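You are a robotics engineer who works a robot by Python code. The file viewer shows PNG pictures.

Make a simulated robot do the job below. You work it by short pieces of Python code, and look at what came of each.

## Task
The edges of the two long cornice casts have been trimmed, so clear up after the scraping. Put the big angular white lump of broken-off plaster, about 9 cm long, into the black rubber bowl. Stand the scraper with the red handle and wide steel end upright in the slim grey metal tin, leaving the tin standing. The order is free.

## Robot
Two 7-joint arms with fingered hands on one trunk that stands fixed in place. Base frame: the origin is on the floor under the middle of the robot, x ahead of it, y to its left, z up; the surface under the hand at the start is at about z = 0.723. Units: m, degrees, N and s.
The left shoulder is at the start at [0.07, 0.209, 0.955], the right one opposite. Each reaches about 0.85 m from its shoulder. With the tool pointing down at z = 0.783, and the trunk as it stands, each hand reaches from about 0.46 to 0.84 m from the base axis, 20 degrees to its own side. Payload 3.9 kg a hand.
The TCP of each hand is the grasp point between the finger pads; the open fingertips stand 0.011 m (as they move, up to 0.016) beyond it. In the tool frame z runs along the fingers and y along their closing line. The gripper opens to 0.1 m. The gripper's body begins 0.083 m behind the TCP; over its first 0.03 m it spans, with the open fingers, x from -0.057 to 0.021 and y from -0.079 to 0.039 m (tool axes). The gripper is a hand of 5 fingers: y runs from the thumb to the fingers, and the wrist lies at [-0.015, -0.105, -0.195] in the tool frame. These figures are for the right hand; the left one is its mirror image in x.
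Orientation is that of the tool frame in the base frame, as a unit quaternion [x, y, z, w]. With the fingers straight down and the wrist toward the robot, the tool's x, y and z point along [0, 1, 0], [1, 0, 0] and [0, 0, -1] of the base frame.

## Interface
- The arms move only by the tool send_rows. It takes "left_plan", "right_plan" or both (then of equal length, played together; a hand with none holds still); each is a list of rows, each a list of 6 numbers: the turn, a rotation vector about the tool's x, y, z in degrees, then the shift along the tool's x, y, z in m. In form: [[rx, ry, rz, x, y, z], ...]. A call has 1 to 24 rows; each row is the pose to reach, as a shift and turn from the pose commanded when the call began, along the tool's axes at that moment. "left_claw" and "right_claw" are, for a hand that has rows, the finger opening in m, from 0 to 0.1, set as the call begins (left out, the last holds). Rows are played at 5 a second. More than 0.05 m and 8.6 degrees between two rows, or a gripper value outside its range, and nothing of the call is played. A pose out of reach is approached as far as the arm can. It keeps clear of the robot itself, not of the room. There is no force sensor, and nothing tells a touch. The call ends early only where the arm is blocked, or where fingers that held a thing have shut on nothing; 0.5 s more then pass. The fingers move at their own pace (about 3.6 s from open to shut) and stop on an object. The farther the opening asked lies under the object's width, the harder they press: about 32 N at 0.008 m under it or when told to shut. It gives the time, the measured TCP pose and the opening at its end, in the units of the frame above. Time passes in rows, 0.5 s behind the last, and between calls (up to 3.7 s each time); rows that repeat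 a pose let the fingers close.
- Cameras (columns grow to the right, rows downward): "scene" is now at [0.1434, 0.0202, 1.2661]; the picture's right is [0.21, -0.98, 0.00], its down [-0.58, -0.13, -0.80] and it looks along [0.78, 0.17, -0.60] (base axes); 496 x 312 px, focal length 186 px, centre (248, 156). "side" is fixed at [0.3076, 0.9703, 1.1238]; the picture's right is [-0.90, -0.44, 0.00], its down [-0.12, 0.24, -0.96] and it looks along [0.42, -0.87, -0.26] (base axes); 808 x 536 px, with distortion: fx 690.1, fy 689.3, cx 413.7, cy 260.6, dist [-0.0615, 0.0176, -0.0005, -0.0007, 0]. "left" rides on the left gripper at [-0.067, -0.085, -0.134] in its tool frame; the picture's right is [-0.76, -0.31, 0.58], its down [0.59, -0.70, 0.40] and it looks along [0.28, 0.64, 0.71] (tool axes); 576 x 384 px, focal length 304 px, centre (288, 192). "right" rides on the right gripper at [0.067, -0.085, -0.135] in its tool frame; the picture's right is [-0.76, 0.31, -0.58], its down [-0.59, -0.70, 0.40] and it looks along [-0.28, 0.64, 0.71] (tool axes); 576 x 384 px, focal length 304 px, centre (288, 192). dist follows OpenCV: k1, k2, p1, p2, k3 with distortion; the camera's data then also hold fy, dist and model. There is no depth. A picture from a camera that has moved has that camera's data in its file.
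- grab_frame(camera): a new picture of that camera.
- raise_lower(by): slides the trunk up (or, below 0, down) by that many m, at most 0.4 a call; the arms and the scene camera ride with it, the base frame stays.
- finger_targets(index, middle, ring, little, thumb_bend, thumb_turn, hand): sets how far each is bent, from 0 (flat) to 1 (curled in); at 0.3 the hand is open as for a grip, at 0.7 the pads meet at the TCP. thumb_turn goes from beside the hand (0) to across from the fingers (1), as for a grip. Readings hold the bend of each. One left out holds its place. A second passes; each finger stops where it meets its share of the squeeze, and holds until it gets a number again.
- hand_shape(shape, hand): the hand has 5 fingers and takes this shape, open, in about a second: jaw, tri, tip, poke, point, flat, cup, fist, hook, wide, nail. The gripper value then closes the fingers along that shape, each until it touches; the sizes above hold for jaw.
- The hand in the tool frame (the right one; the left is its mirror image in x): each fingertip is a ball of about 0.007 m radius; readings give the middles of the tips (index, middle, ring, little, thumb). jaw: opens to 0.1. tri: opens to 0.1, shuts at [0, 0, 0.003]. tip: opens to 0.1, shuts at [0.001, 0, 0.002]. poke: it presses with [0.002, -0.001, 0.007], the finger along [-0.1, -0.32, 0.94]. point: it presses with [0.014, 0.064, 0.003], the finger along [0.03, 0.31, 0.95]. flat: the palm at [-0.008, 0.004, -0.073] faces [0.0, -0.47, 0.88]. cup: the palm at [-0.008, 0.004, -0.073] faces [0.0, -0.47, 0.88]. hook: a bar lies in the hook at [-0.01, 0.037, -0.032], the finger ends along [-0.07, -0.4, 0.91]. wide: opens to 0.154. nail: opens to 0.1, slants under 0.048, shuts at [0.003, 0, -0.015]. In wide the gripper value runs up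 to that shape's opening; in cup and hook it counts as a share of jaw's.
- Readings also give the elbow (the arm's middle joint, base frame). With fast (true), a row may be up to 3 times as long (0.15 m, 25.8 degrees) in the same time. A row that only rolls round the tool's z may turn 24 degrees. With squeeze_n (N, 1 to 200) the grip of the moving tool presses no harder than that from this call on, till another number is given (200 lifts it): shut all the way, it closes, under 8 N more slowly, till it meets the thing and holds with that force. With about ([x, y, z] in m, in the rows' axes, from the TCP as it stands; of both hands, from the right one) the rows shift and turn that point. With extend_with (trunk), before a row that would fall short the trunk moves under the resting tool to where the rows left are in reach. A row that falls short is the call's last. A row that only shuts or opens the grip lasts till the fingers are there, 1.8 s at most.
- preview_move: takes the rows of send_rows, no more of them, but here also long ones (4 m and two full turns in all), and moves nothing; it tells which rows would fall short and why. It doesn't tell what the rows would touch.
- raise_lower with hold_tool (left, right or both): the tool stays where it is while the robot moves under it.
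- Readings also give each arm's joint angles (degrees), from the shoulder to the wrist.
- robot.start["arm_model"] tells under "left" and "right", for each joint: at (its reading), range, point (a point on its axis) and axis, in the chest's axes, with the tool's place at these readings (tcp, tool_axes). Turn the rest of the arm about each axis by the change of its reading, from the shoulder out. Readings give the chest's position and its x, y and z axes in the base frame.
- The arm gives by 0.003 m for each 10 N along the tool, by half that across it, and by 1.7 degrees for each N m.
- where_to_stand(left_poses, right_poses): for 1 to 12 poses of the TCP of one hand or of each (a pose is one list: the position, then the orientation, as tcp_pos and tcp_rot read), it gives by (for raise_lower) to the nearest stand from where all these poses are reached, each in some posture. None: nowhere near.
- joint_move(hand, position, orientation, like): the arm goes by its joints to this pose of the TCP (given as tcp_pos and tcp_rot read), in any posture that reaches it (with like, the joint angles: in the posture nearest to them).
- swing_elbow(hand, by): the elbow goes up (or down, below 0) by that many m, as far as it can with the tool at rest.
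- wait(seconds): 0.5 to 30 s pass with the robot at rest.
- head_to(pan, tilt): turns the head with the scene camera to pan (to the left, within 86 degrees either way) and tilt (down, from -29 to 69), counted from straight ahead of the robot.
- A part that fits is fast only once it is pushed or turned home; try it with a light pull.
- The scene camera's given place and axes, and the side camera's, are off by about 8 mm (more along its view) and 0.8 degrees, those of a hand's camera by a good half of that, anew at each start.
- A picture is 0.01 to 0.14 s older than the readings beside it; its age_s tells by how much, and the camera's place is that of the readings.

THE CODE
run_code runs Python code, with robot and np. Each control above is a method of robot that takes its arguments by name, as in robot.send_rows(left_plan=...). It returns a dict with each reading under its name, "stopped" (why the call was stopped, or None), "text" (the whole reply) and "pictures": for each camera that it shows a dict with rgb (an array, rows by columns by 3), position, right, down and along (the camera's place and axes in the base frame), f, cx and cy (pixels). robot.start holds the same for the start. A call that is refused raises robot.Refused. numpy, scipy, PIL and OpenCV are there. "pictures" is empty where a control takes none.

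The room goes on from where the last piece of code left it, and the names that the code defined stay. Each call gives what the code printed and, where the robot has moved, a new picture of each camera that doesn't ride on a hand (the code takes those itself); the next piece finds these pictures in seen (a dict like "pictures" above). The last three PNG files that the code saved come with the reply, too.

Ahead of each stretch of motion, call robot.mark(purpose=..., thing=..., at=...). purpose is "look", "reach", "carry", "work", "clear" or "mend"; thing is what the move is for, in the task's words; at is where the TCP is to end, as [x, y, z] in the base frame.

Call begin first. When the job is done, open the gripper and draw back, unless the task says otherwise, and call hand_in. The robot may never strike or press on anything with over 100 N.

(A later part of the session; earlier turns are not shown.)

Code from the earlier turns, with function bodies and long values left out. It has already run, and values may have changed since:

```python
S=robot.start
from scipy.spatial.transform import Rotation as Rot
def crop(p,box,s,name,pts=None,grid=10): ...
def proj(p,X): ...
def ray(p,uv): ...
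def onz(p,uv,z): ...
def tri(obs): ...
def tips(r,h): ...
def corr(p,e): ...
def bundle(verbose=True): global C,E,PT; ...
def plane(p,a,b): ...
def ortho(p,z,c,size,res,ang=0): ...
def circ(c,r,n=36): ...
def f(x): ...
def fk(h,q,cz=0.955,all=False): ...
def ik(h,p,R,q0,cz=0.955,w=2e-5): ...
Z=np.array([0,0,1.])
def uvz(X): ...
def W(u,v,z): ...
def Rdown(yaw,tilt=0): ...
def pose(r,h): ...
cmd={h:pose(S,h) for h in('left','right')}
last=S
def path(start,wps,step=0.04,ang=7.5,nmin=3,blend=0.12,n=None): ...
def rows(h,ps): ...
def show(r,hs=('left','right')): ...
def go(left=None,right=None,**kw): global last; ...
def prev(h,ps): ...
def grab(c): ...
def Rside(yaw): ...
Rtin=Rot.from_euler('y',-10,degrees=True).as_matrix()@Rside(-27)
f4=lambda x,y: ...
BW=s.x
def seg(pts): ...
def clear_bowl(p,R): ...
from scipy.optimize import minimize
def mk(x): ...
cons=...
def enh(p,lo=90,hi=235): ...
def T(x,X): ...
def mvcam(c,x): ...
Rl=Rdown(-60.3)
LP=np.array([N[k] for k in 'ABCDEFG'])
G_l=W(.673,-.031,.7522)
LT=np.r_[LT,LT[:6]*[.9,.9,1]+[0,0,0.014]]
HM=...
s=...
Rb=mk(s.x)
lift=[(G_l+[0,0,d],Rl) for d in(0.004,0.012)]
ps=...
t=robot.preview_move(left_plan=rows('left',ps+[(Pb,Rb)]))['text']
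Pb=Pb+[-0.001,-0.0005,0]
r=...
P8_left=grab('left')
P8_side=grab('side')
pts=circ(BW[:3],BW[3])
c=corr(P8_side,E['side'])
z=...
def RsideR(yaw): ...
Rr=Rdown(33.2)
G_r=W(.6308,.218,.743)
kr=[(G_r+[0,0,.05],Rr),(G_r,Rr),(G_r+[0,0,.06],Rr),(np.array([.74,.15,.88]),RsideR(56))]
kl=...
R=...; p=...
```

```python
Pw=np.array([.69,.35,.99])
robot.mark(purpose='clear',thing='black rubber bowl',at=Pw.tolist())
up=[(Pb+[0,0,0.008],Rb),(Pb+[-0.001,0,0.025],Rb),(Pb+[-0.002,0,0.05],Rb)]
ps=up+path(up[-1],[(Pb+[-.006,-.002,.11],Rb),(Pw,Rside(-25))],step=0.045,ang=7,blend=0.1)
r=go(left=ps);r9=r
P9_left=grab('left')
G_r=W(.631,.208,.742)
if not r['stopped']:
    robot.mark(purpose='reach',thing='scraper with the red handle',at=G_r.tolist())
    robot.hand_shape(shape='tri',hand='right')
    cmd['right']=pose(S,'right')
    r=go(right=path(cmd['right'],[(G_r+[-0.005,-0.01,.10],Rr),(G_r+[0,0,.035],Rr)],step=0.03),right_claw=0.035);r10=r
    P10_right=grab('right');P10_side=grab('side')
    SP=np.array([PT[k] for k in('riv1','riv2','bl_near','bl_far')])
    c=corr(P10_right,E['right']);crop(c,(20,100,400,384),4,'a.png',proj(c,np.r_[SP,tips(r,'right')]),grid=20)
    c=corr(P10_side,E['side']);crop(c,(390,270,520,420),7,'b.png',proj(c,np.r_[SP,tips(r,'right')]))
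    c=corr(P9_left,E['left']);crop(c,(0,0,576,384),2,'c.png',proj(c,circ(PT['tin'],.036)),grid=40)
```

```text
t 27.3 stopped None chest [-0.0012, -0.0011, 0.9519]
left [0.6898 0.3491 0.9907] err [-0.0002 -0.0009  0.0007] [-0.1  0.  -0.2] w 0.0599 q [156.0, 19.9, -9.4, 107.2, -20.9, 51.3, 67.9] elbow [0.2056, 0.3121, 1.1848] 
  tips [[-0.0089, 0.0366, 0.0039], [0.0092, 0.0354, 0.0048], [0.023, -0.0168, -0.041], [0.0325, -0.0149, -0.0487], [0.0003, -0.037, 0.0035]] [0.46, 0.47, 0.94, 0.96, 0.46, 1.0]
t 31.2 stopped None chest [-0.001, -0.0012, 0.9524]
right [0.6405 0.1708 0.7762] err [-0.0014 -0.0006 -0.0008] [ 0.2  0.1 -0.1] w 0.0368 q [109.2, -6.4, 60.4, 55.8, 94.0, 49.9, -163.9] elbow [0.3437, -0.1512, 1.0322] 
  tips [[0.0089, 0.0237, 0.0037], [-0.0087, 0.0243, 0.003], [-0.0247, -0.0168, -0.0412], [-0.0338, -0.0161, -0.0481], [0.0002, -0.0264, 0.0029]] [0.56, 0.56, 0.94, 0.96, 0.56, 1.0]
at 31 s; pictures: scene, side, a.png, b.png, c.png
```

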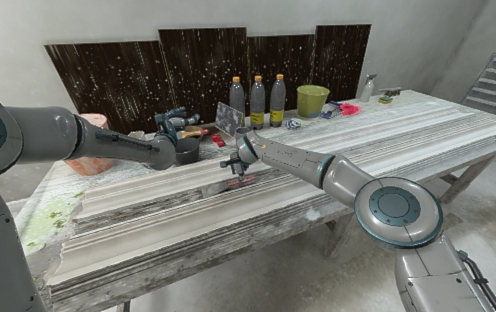

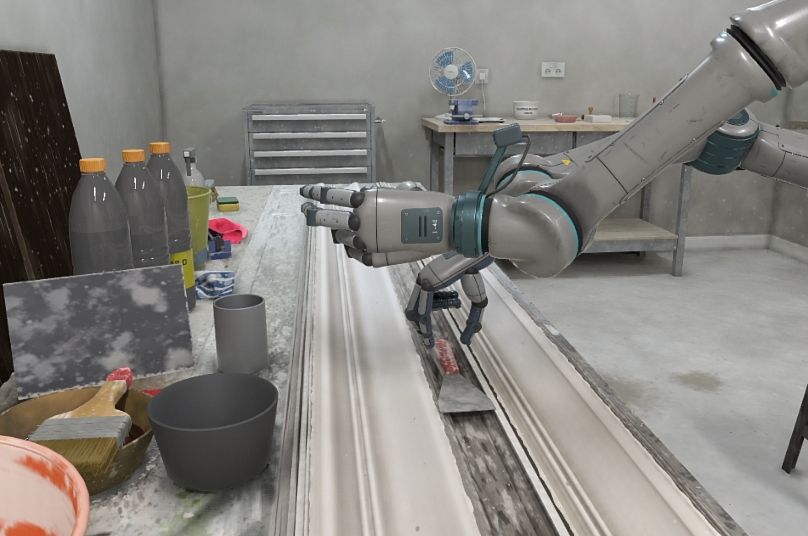

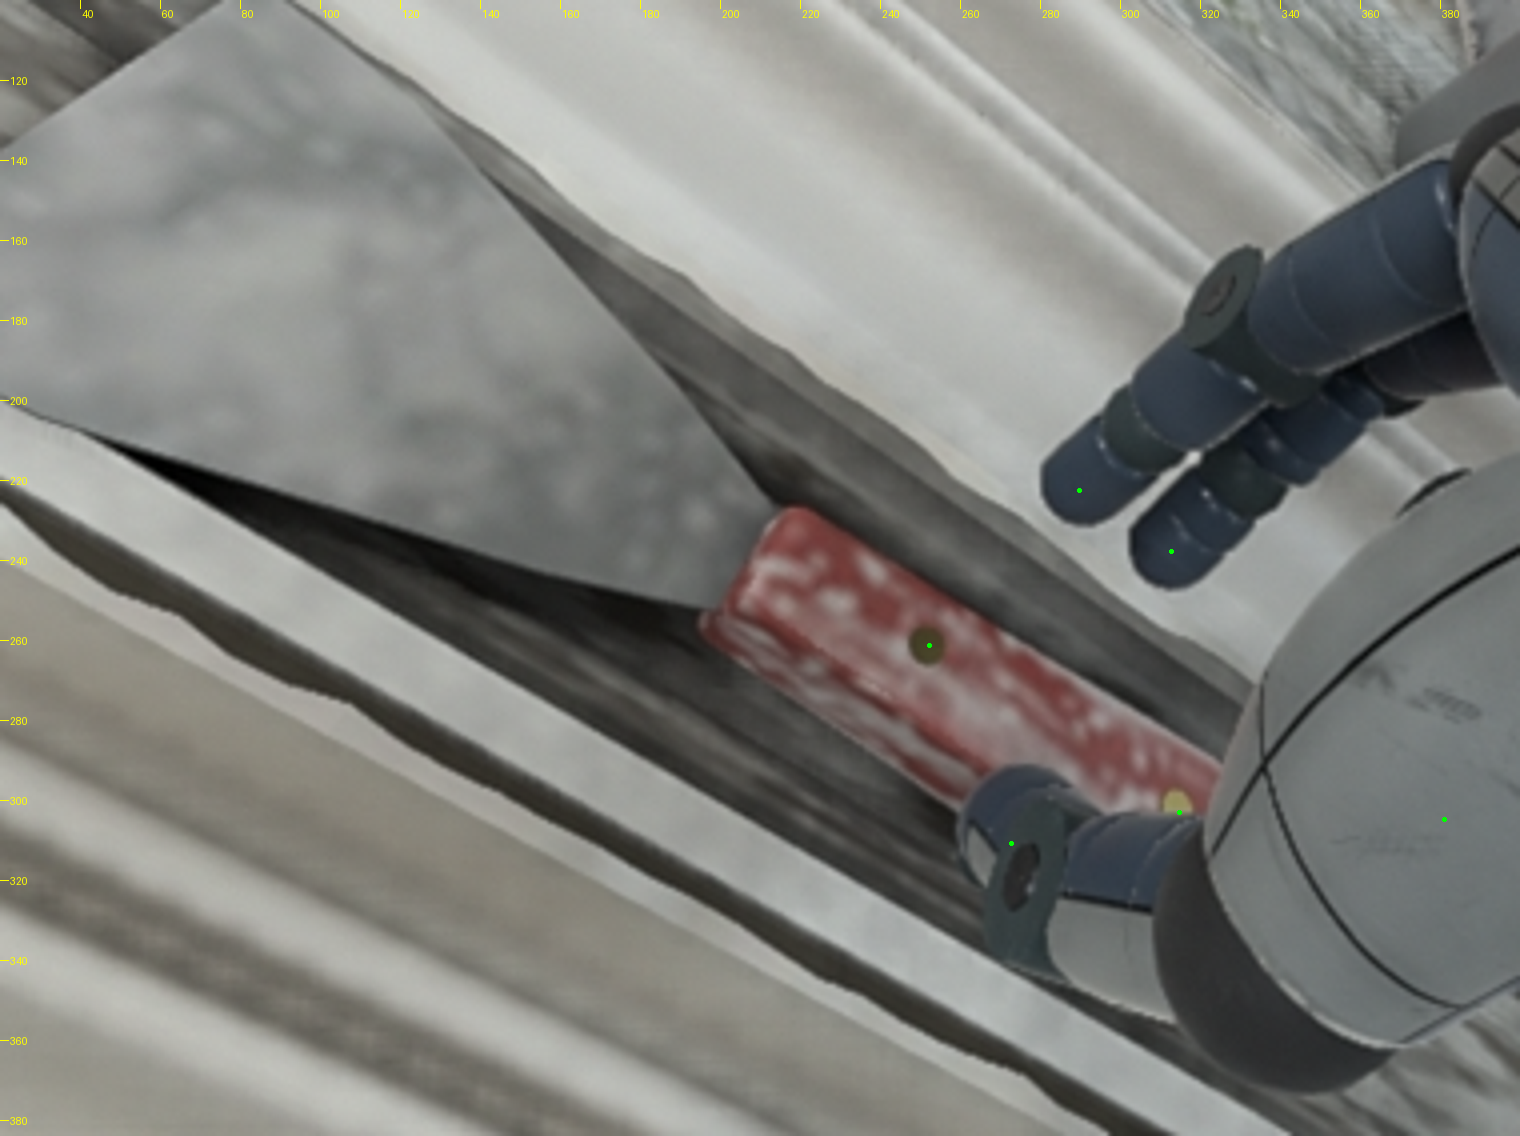

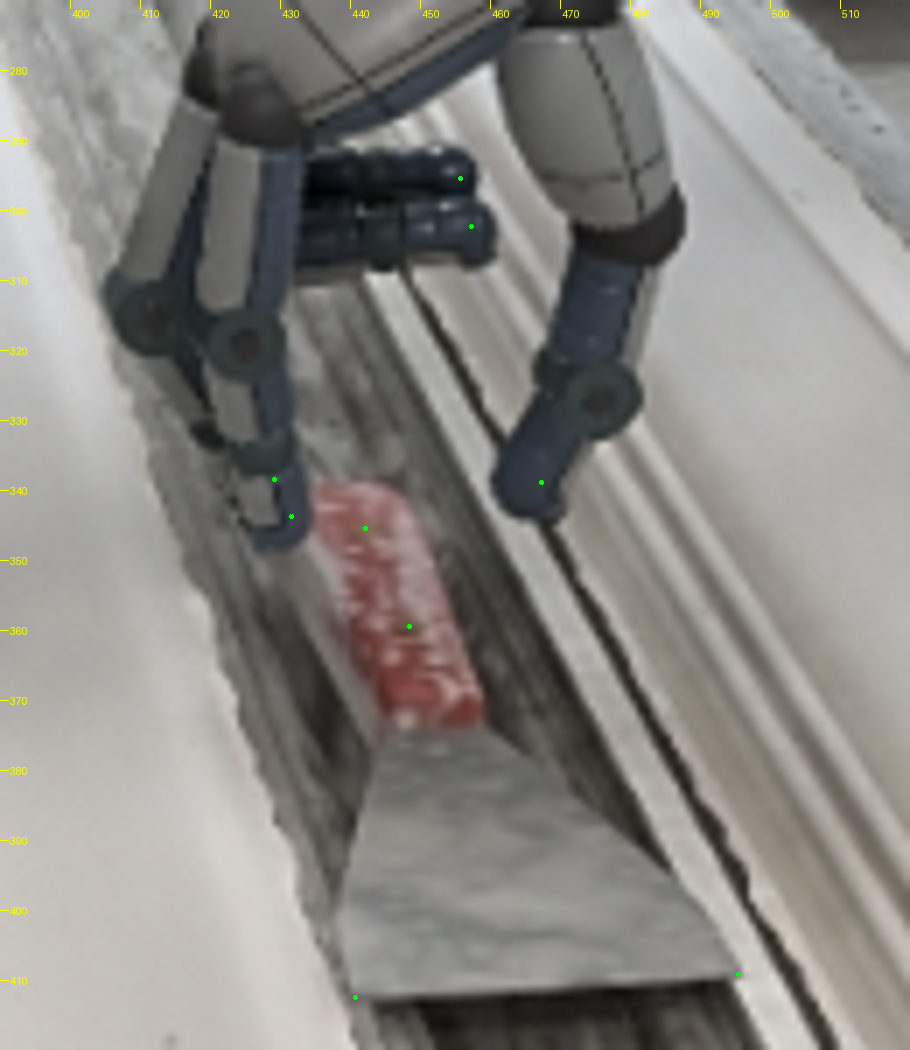

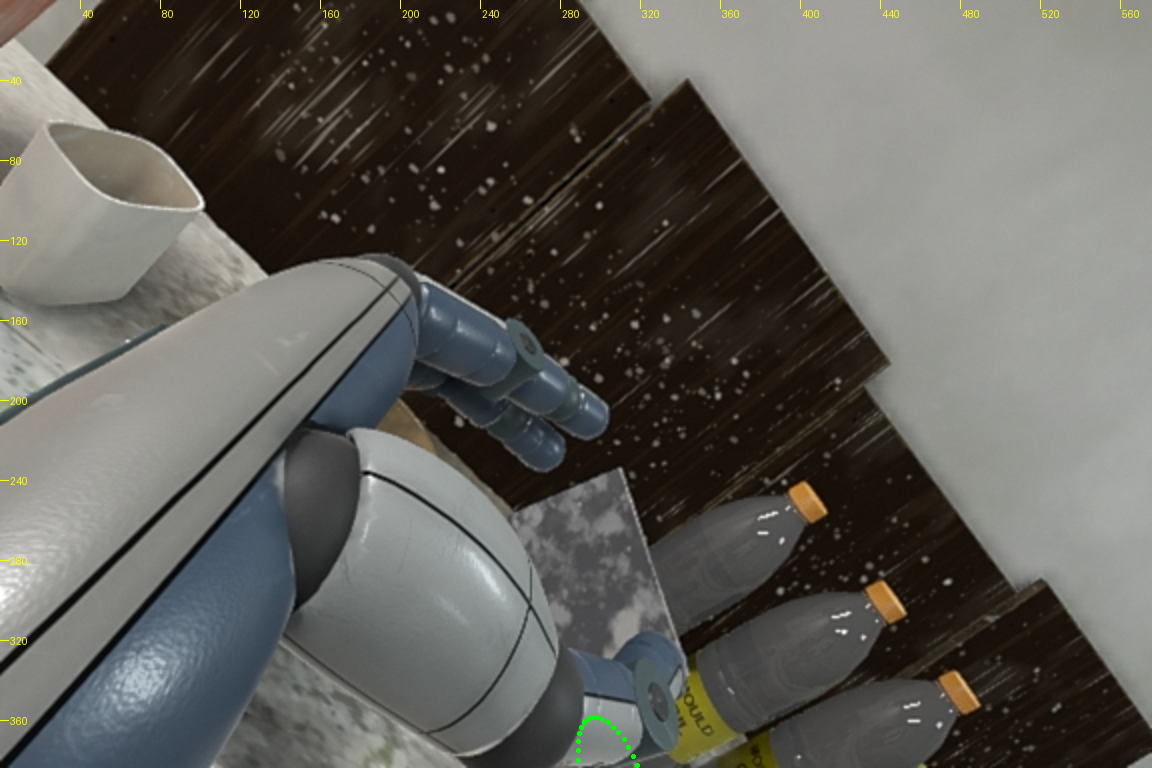

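```python
G_r=W(.6322,.208,.7428)
robot.mark(purpose='reach',thing='scraper with the red handle',at=G_r.tolist())
r=go(right=path(cmd['right'],[(G_r,Rr)],n=5))
if not r['stopped']:
    r=go(right=[cmd['right']],right_claw=0.0,squeeze_n=20)
r11=r
P11_right=grab('right');P11_side=grab('side')
c=corr(P11_right,E['right']);crop(c,(0,0,400,384),3,'a.png',proj(c,np.r_[SP,tips(r,'right')]),grid=20)
c=corr(P11_side,E['side']);crop(c,(390,280,520,430),7,'b.png',proj(c,np.r_[SP,tips(r,'right')]))
```

```text
t 32.6 stopped None chest [-0.0012, 0.0012, 0.9529]
right [0.641  0.1705 0.7475] err [-0.0019 -0.0016  0.0047] [ 0.4 -0.5 -0.1] w 0.0339 q [106.4, -6.8, 59.1, 55.9, 91.9, 46.3, -160.8] elbow [0.3474, -0.1515, 1.0196] 
  tips [[0.0077, 0.0216, 0.0037], [-0.0092, 0.0233, 0.0033], [-0.0247, -0.0168, -0.0412], [-0.0338, -0.0161, -0.0481], [0.0002, -0.0249, 0.0031]] [0.59, 0.58, 0.94, 0.96, 0.56, 1.0]
t 34.1 stopped None chest [0.0002, 0.0, 0.9517]
right [0.6423 0.1699 0.7416] err [-0.0006 -0.0022 -0.0012] [-0.2  0.1 -0.1] w 0.0186 q [106.0, -7.1, 58.8, 55.5, 92.0, 46.7, -161.2] elbow [0.3452, -0.1491, 1.0144] 
  tips [[0.009, 0.0138, 0.0043], [-0.0092, 0.0142, 0.0024], [-0.0238, -0.0183, -0.0463], [-0.0316, -0.0168, -0.0568], [-0.0005, -0.0152, 0.0014]] [0.65, 0.64, 0.97, 1.0, 0.61, 1.0]
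at 34 s; pictures: scene, side, a.png, b.png
```

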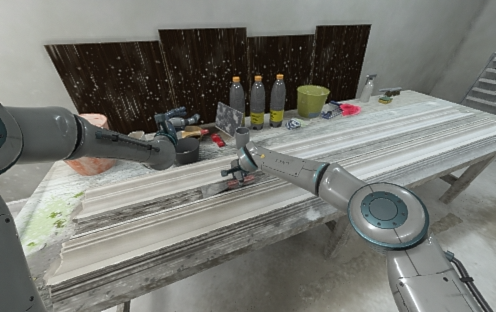

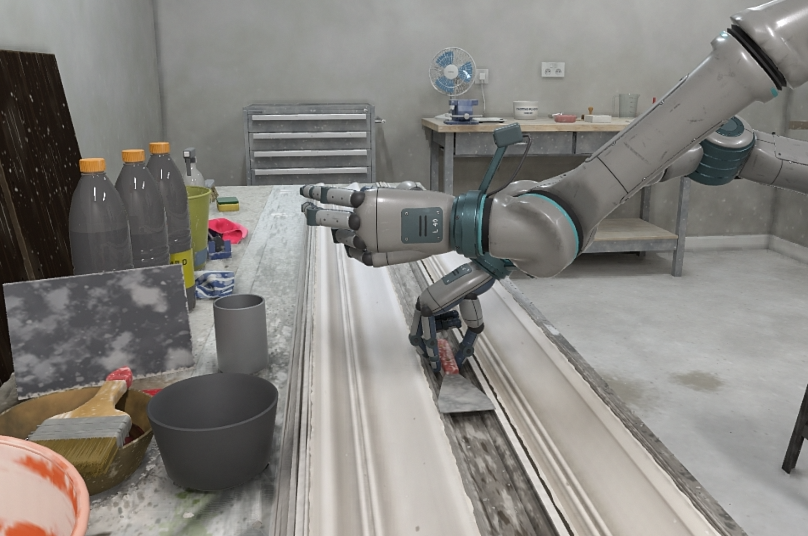

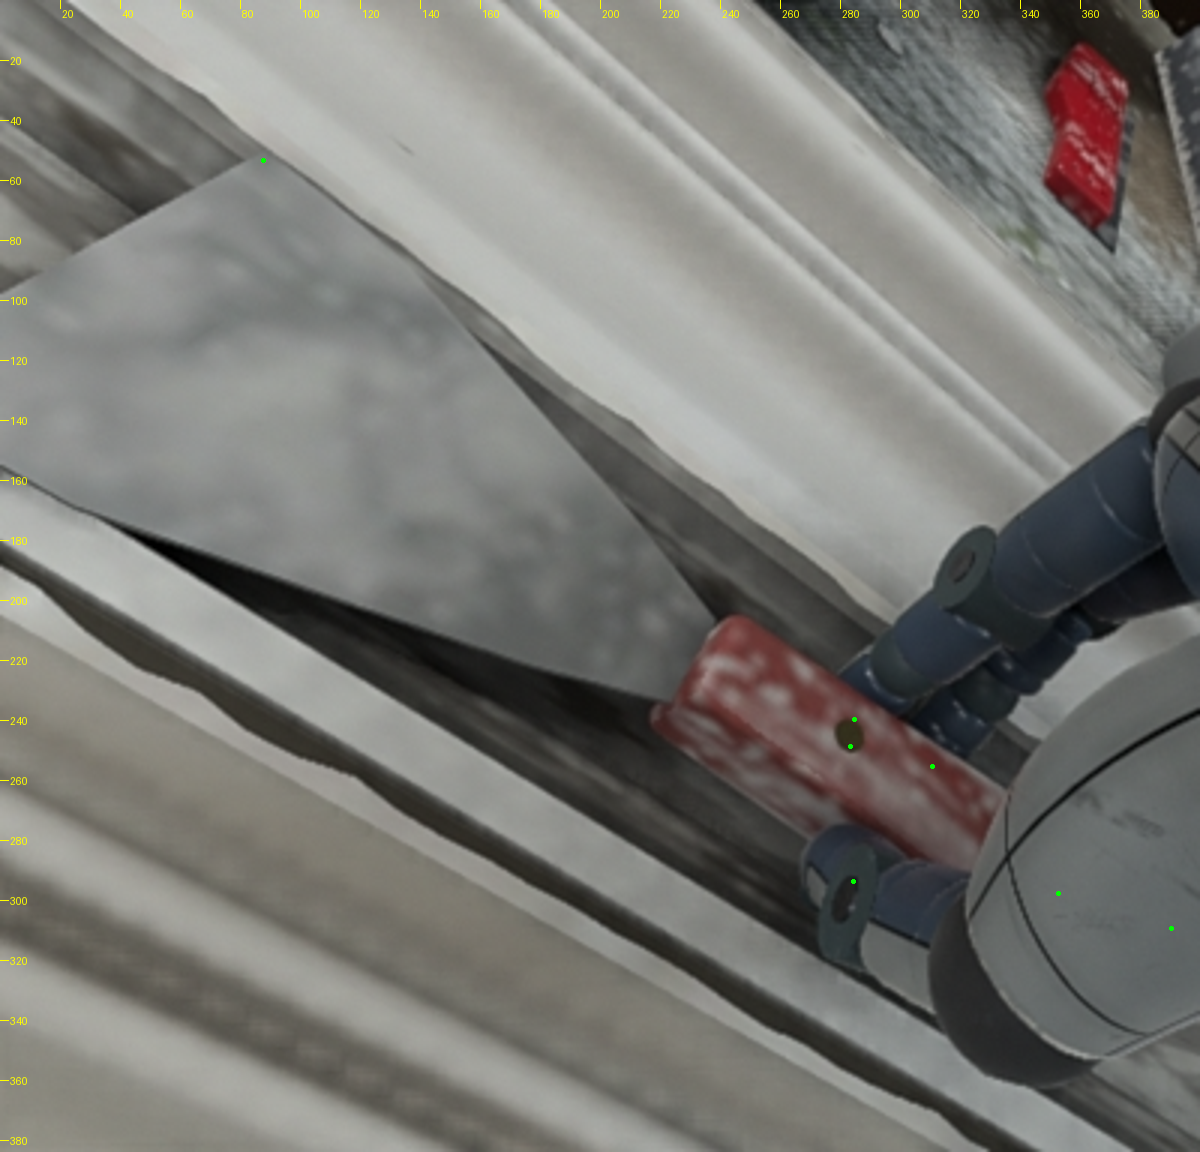

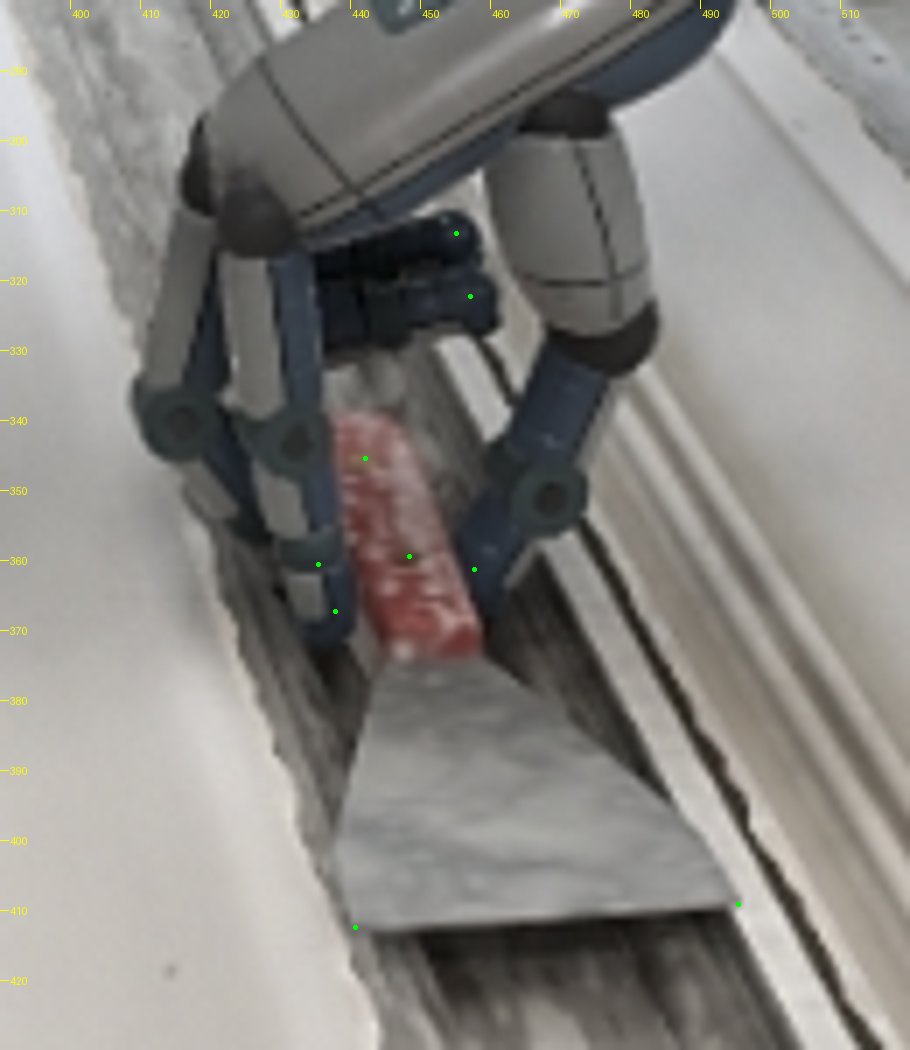

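```python
H_r=np.array([.74,.15,.89]);RH=RsideR(56)
lift=[(G_r+[0,0,d],Rr) for d in(0.004,0.013,0.028)]
ps=lift+path(lift[-1],[(G_r+[0.003,0,0.06],Rr),(H_r,RH)],n=20,step=0.03,ang=7,blend=0.07)
t=robot.preview_move(right_plan=rows('right',ps))['text'];print(t)
if 'fall short' not in t:
    robot.mark(purpose='carry',thing='scraper with the red handle',at=H_r.tolist())
    r=go(right=ps);r12=r
    P12_right=grab('right');P12_side=grab('side');P12_left=grab('left');P12_scene=grab('scene')
    p,R=pose(r11,'right');ST=(SP-p)@R
    p,R=pose(r,'right');X=ST@R.T+p
    c=corr(P12_right,E['right']);crop(c,(0,0,400,384),3,'a.png',proj(c,np.r_[X,tips(r,'right')]),grid=20)
    c=corr(P12_side,E['side']);crop(c,(290,140,470,340),5,'b.png',proj(c,np.r_[X,tips(r,'right')]))
```

```text
every row is in reach
right fingertips at the last pose, as now bent (base frame): [[0.753, 0.144, 0.899], [0.753, 0.143, 0.881], [0.697, 0.12, 0.866], [0.693, 0.111, 0.858], [0.727, 0.159, 0.89]]
t 39.0 stopped None chest [0.0005, 0.0002, 0.9516]
right [0.7385 0.1488 0.8899] err [-0.0015 -0.0012 -0.0001] [0.1 0.1 0.4] w 0.0186 q [70.8, 9.9, 103.9, 71.9, -28.9, 46.4, -17.7] elbow [0.3454, -0.2311, 0.8642] 
  tips [[0.0077, 0.014, 0.0028], [-0.0083, 0.0155, 0.0032], [-0.0227, -0.019, -0.0535], [-0.032, -0.018, -0.063], [-0.0001, -0.0172, 0.002]] [0.66, 0.64, 1.0, 1.0, 0.61, 1.0]
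at 39 s; pictures: scene, side, a.png, b.png
```

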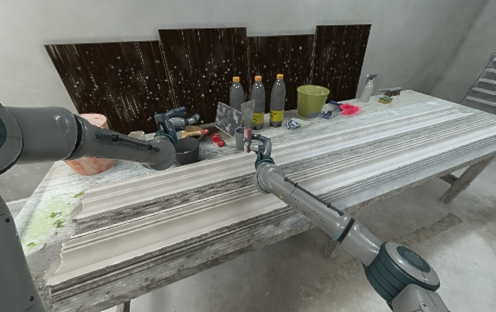

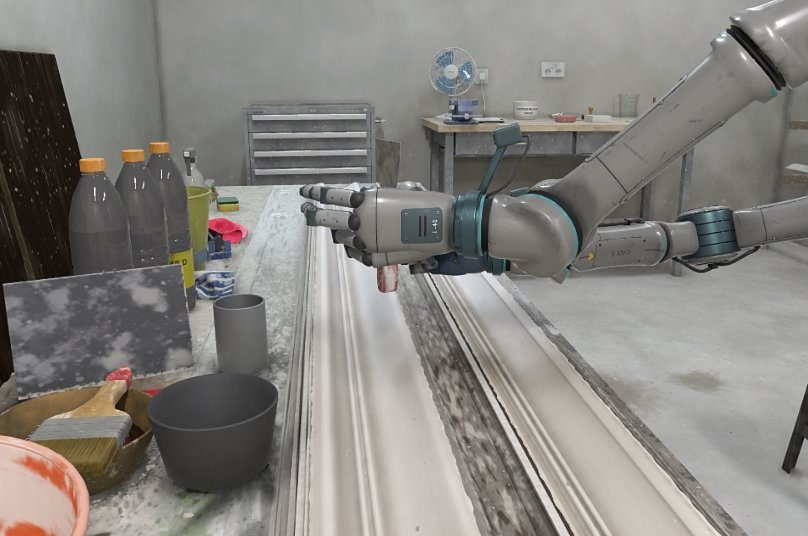

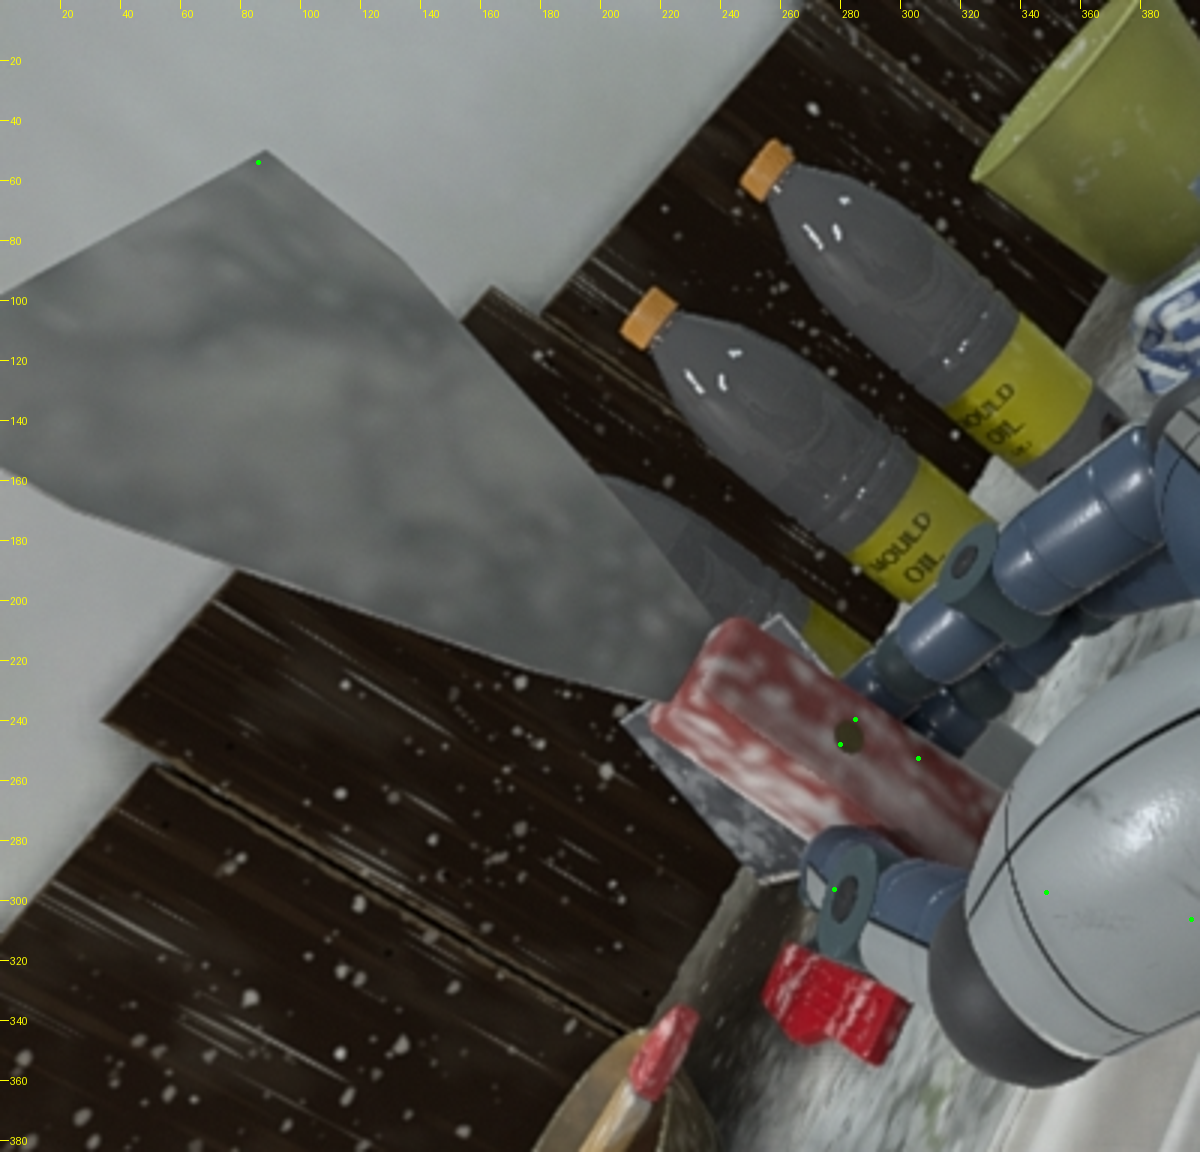

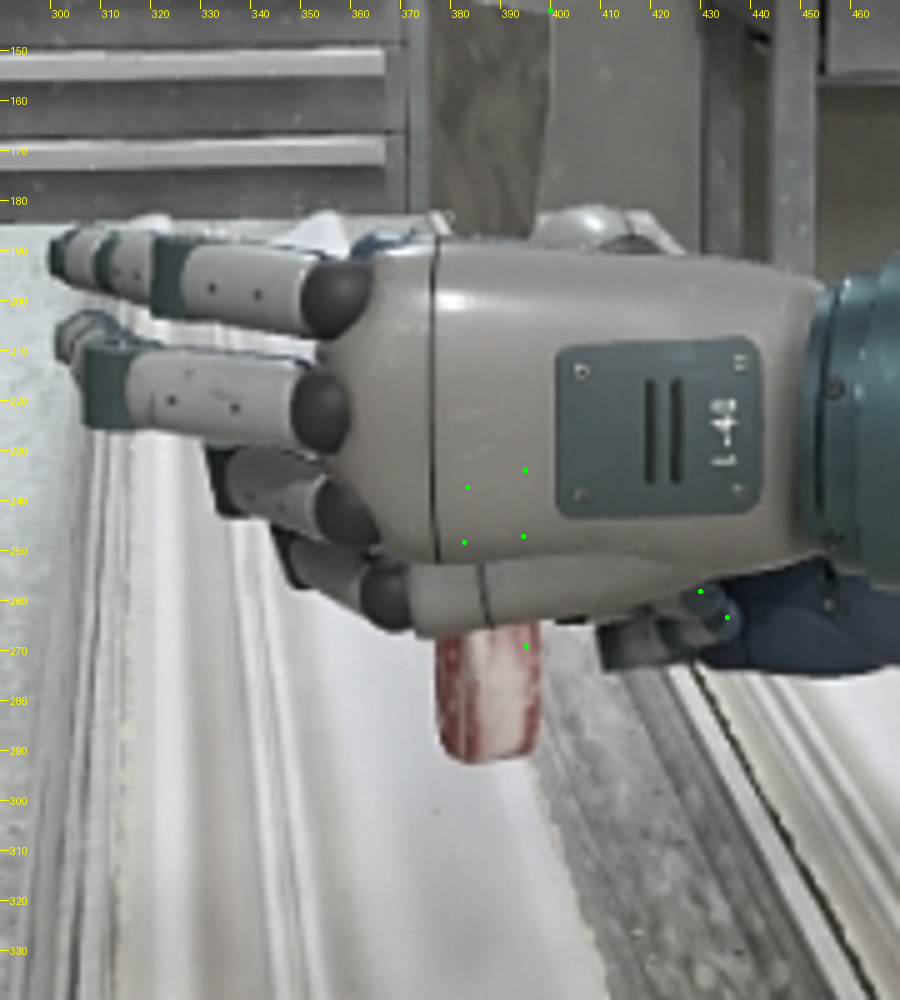

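```python
print(ST)
p,R=pose(r12,'right')
H_l=p+R@np.array([0.122,-0.015,0.002]);RHl=Rside(-34)@Rot.from_euler('y',14,degrees=True).as_matrix()
w=R[:,1]
ps=path(cmd['left'],[(H_l-0.06*w+[0,0,0.004],RHl),(H_l,RHl)],n=14,step=0.02,blend=0.1)
print(np.array([(a-p)@R for a,b in ps]))
Rt=Rside(-22)@Rot.from_euler('y',1,degrees=True).as_matrix()
t=robot.preview_move(left_plan=rows('left',ps))['text'];print(t)
print(robot.preview_move(left_plan=rows('left',[(H_l,RHl),(np.array([.895,.248,1.01]),Rt),(np.array([.897,.247,.95]),Rt),(np.array([.893,.249,.888]),Rt)]))['text'])
if 'fall short' not in t:
    robot.mark(purpose='reach',thing='scraper with the red handle',at=H_l.tolist())
    r=go(left=ps,left_claw=0.03);r13=r
    P13_right=grab('right');P13_side=grab('side');P13_left=grab('left')
    p,R=pose(r,'right');X=ST@R.T+p
    c=corr(P13_right,E['right']);crop(c,(0,0,400,384),2,'a.png',proj(c,np.r_[X,tips(r,'left')]),grid=20)
    c=corr(P13_side,E['side']);crop(c,(330,100,510,300),5,'b.png',proj(c,np.r_[X,tips(r,'left')]))
    c=corr(P13_left,E['left']);crop(c,(200,150,440,384),4,'c.png',proj(c,np.r_[X,tips(r,'left')]),grid=20)
```

```text
[[ 0.0137  0.0003 -0.0084]
 [-0.0367  0.0003 -0.0081]
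 [ 0.1434 -0.0328  0.0009]
 [ 0.1433  0.0319  0.0005]]
[[ 0.1006 -0.1491  0.1352]
 [ 0.103  -0.1423  0.1229]
 [ 0.106  -0.1336  0.1073]
 [ 0.1089 -0.1249  0.0917]
 [ 0.1119 -0.1162  0.076 ]
 [ 0.1149 -0.1075  0.0604]
 [ 0.1179 -0.0988  0.0447]
 [ 0.1208 -0.0901  0.0291]
 [ 0.1236 -0.0808  0.0144]
 [ 0.1248 -0.0682  0.0052]
 [ 0.1245 -0.052   0.002 ]
 [ 0.1233 -0.0339  0.002 ]
 [ 0.1224 -0.0205  0.002 ]
 [ 0.122  -0.015   0.002 ]]
every row is in reach
left fingertips at the last pose, as now bent (base frame): [[0.752, 0.185, 1.019], [0.748, 0.187, 1.002], [0.68, 0.171, 0.999], [0.672, 0.177, 0.991], [0.708, 0.126, 1.011]]
every row is in reach
left fingertips at the last pose, as now bent (base frame): [[0.91, 0.28, 0.897], [0.91, 0.281, 0.879], [0.848, 0.25, 0.865], [0.841, 0.253, 0.856], [0.882, 0.213, 0.888]]
t 42.3 stopped None chest [0.0005, 0.0002, 0.9514]
left [0.7269 0.1582 1.0096] err [-0.0005 -0.0004 -0.0023] [-0.  -0.1  0. ] w 0.029 q [156.6, -4.8, 1.2, 100.0, 8.6, 26.4, 65.8] elbow [0.2095, 0.1812, 1.2031] 
  tips [[-0.0087, 0.0225, 0.0033], [0.0088, 0.0213, 0.0048], [0.0237, -0.0154, -0.0411], [0.0341, -0.0162, -0.0483], [0.0004, -0.023, 0.003]] [0.57, 0.58, 0.93, 0.96, 0.58, 1.0]
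at 42 s; pictures: scene, side, a.png, b.png, c.png
```

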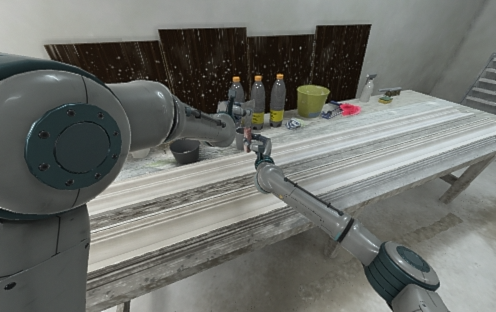

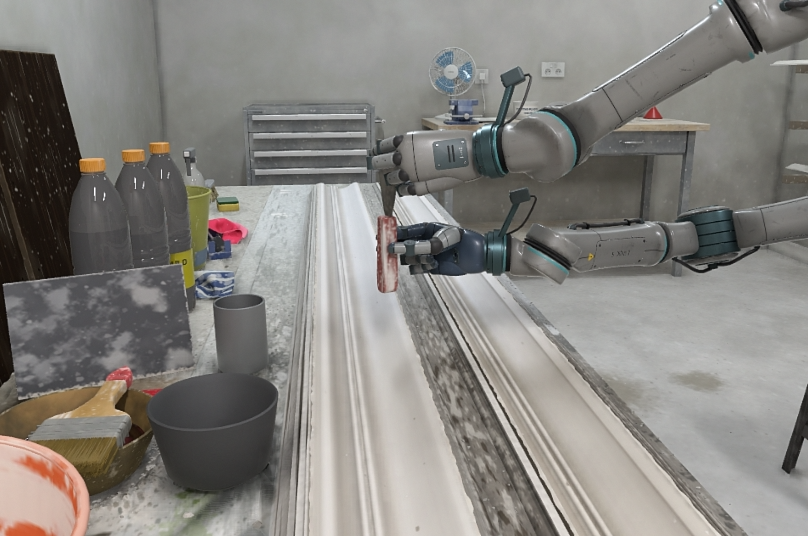

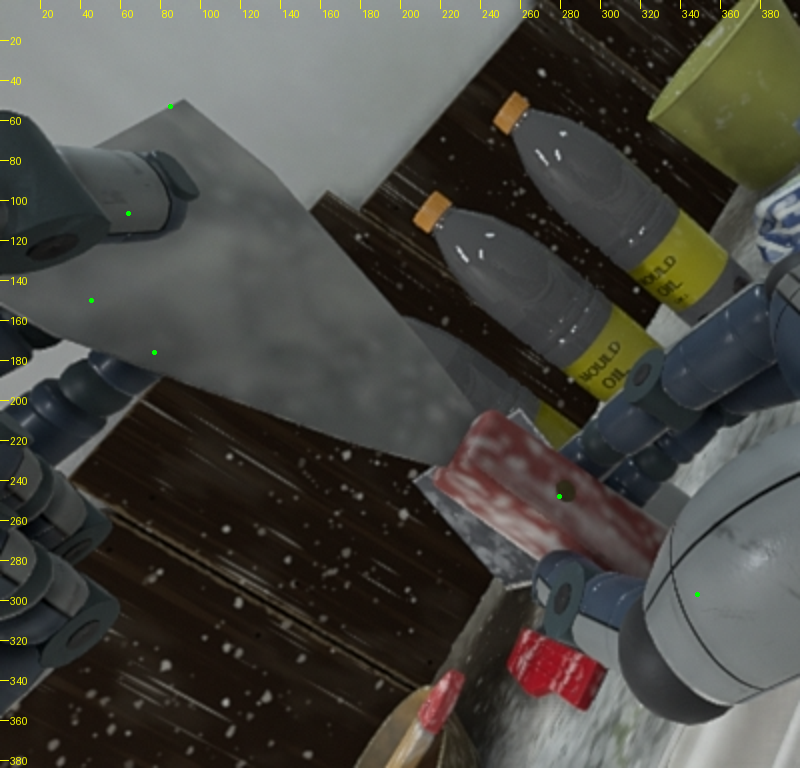

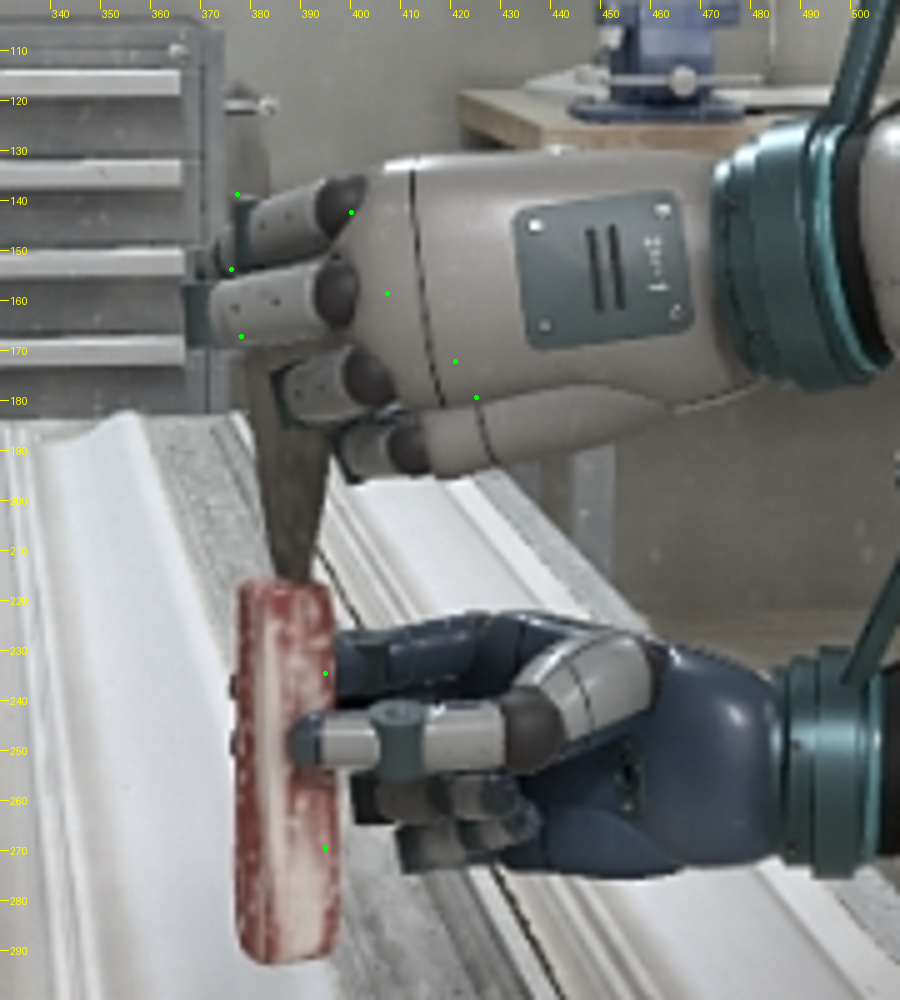

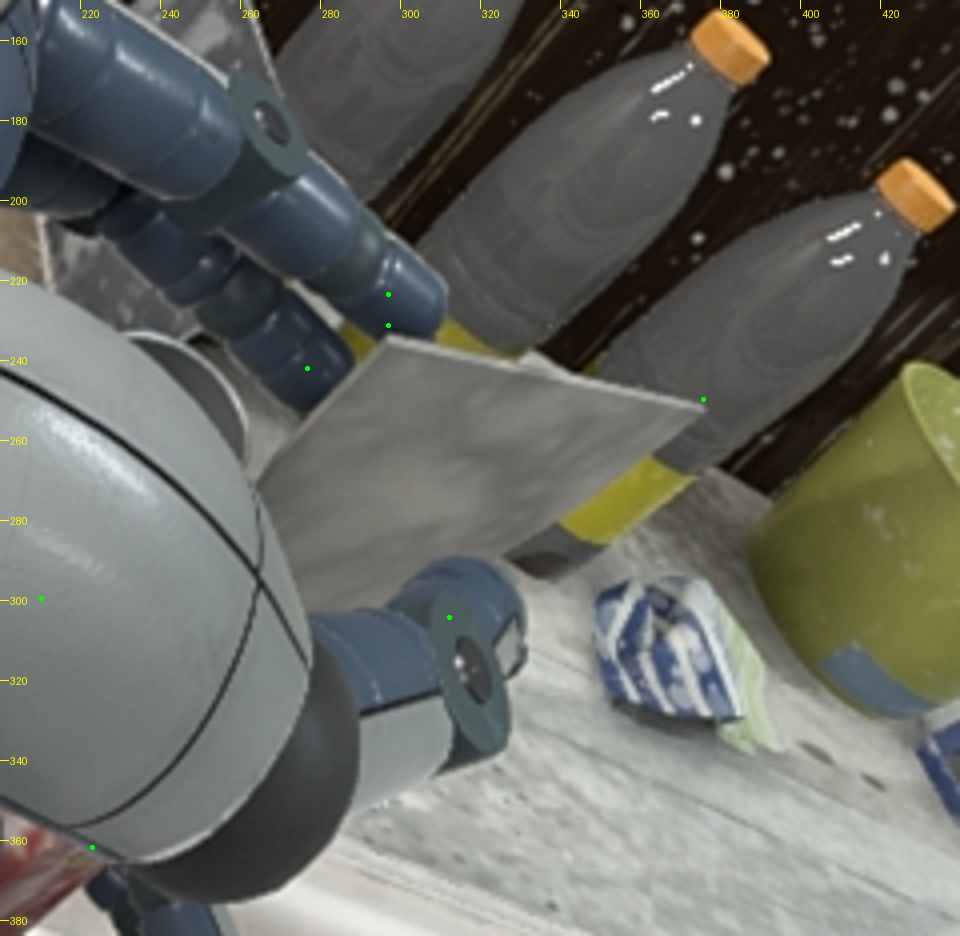

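```python
robot.mark(purpose='reach',thing='scraper with the red handle',at=H_l.tolist())
r=go(left=[cmd['left']],left_claw=0.0,squeeze_n=25);r14=r;show(r,['right'])
P14_right=grab('right');P14_side=grab('side');P14_left=grab('left')
c=corr(P14_right,E['right']);crop(c,(0,0,400,384),2,'a.png',proj(c,np.r_[X,tips(r,'left')]),grid=20)
c=corr(P14_side,E['side']);crop(c,(330,100,510,300),5,'b.png',proj(c,np.r_[X,tips(r,'left')]))
c=corr(P14_left,E['left']);crop(c,(200,150,440,384),4,'c.png',proj(c,np.r_[X,tips(r,'left')]),grid=20)
```

```text
t 44.4 stopped None chest [0.0005, 0.0001, 0.9514]
left [0.7268 0.1582 1.0097] err [-0.0006 -0.0004 -0.0022] [-0.   0.   0.1] w 0.0001 q [156.6, -4.8, 1.3, 100.0, 8.7, 26.4, 65.8] elbow [0.2095, 0.1812, 1.2031] 
  tips [[-0.0129, 0.0045, 0.0014], [0.0096, 0.0037, 0.0038], [0.0232, -0.0175, -0.0478], [0.0322, -0.0168, -0.0573], [-0.0003, -0.0055, 0.002]] [0.71, 0.71, 0.98, 1.0, 0.71, 1.0]
t 44.4 stopped None chest [0.0005, 0.0001, 0.9514]
right [0.7386 0.1491 0.8894] err [-0.0014 -0.0009 -0.0006] [0.1 0.  0.2] w 0.0172 q [70.9, 9.8, 103.9, 71.8, -29.0, 46.4, -17.7] elbow [0.3452, -0.2312, 0.8641] 
  tips [[0.0093, 0.0131, 0.0028], [-0.0085, 0.0142, 0.0025], [-0.0232, -0.0191, -0.0542], [-0.032, -0.018, -0.063], [-0.0001, -0.0172, 0.002]] [0.66, 0.65, 1.0, 1.0, 0.61, 1.0]
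at 44 s; pictures: scene, side, a.png, b.png, c.png
```

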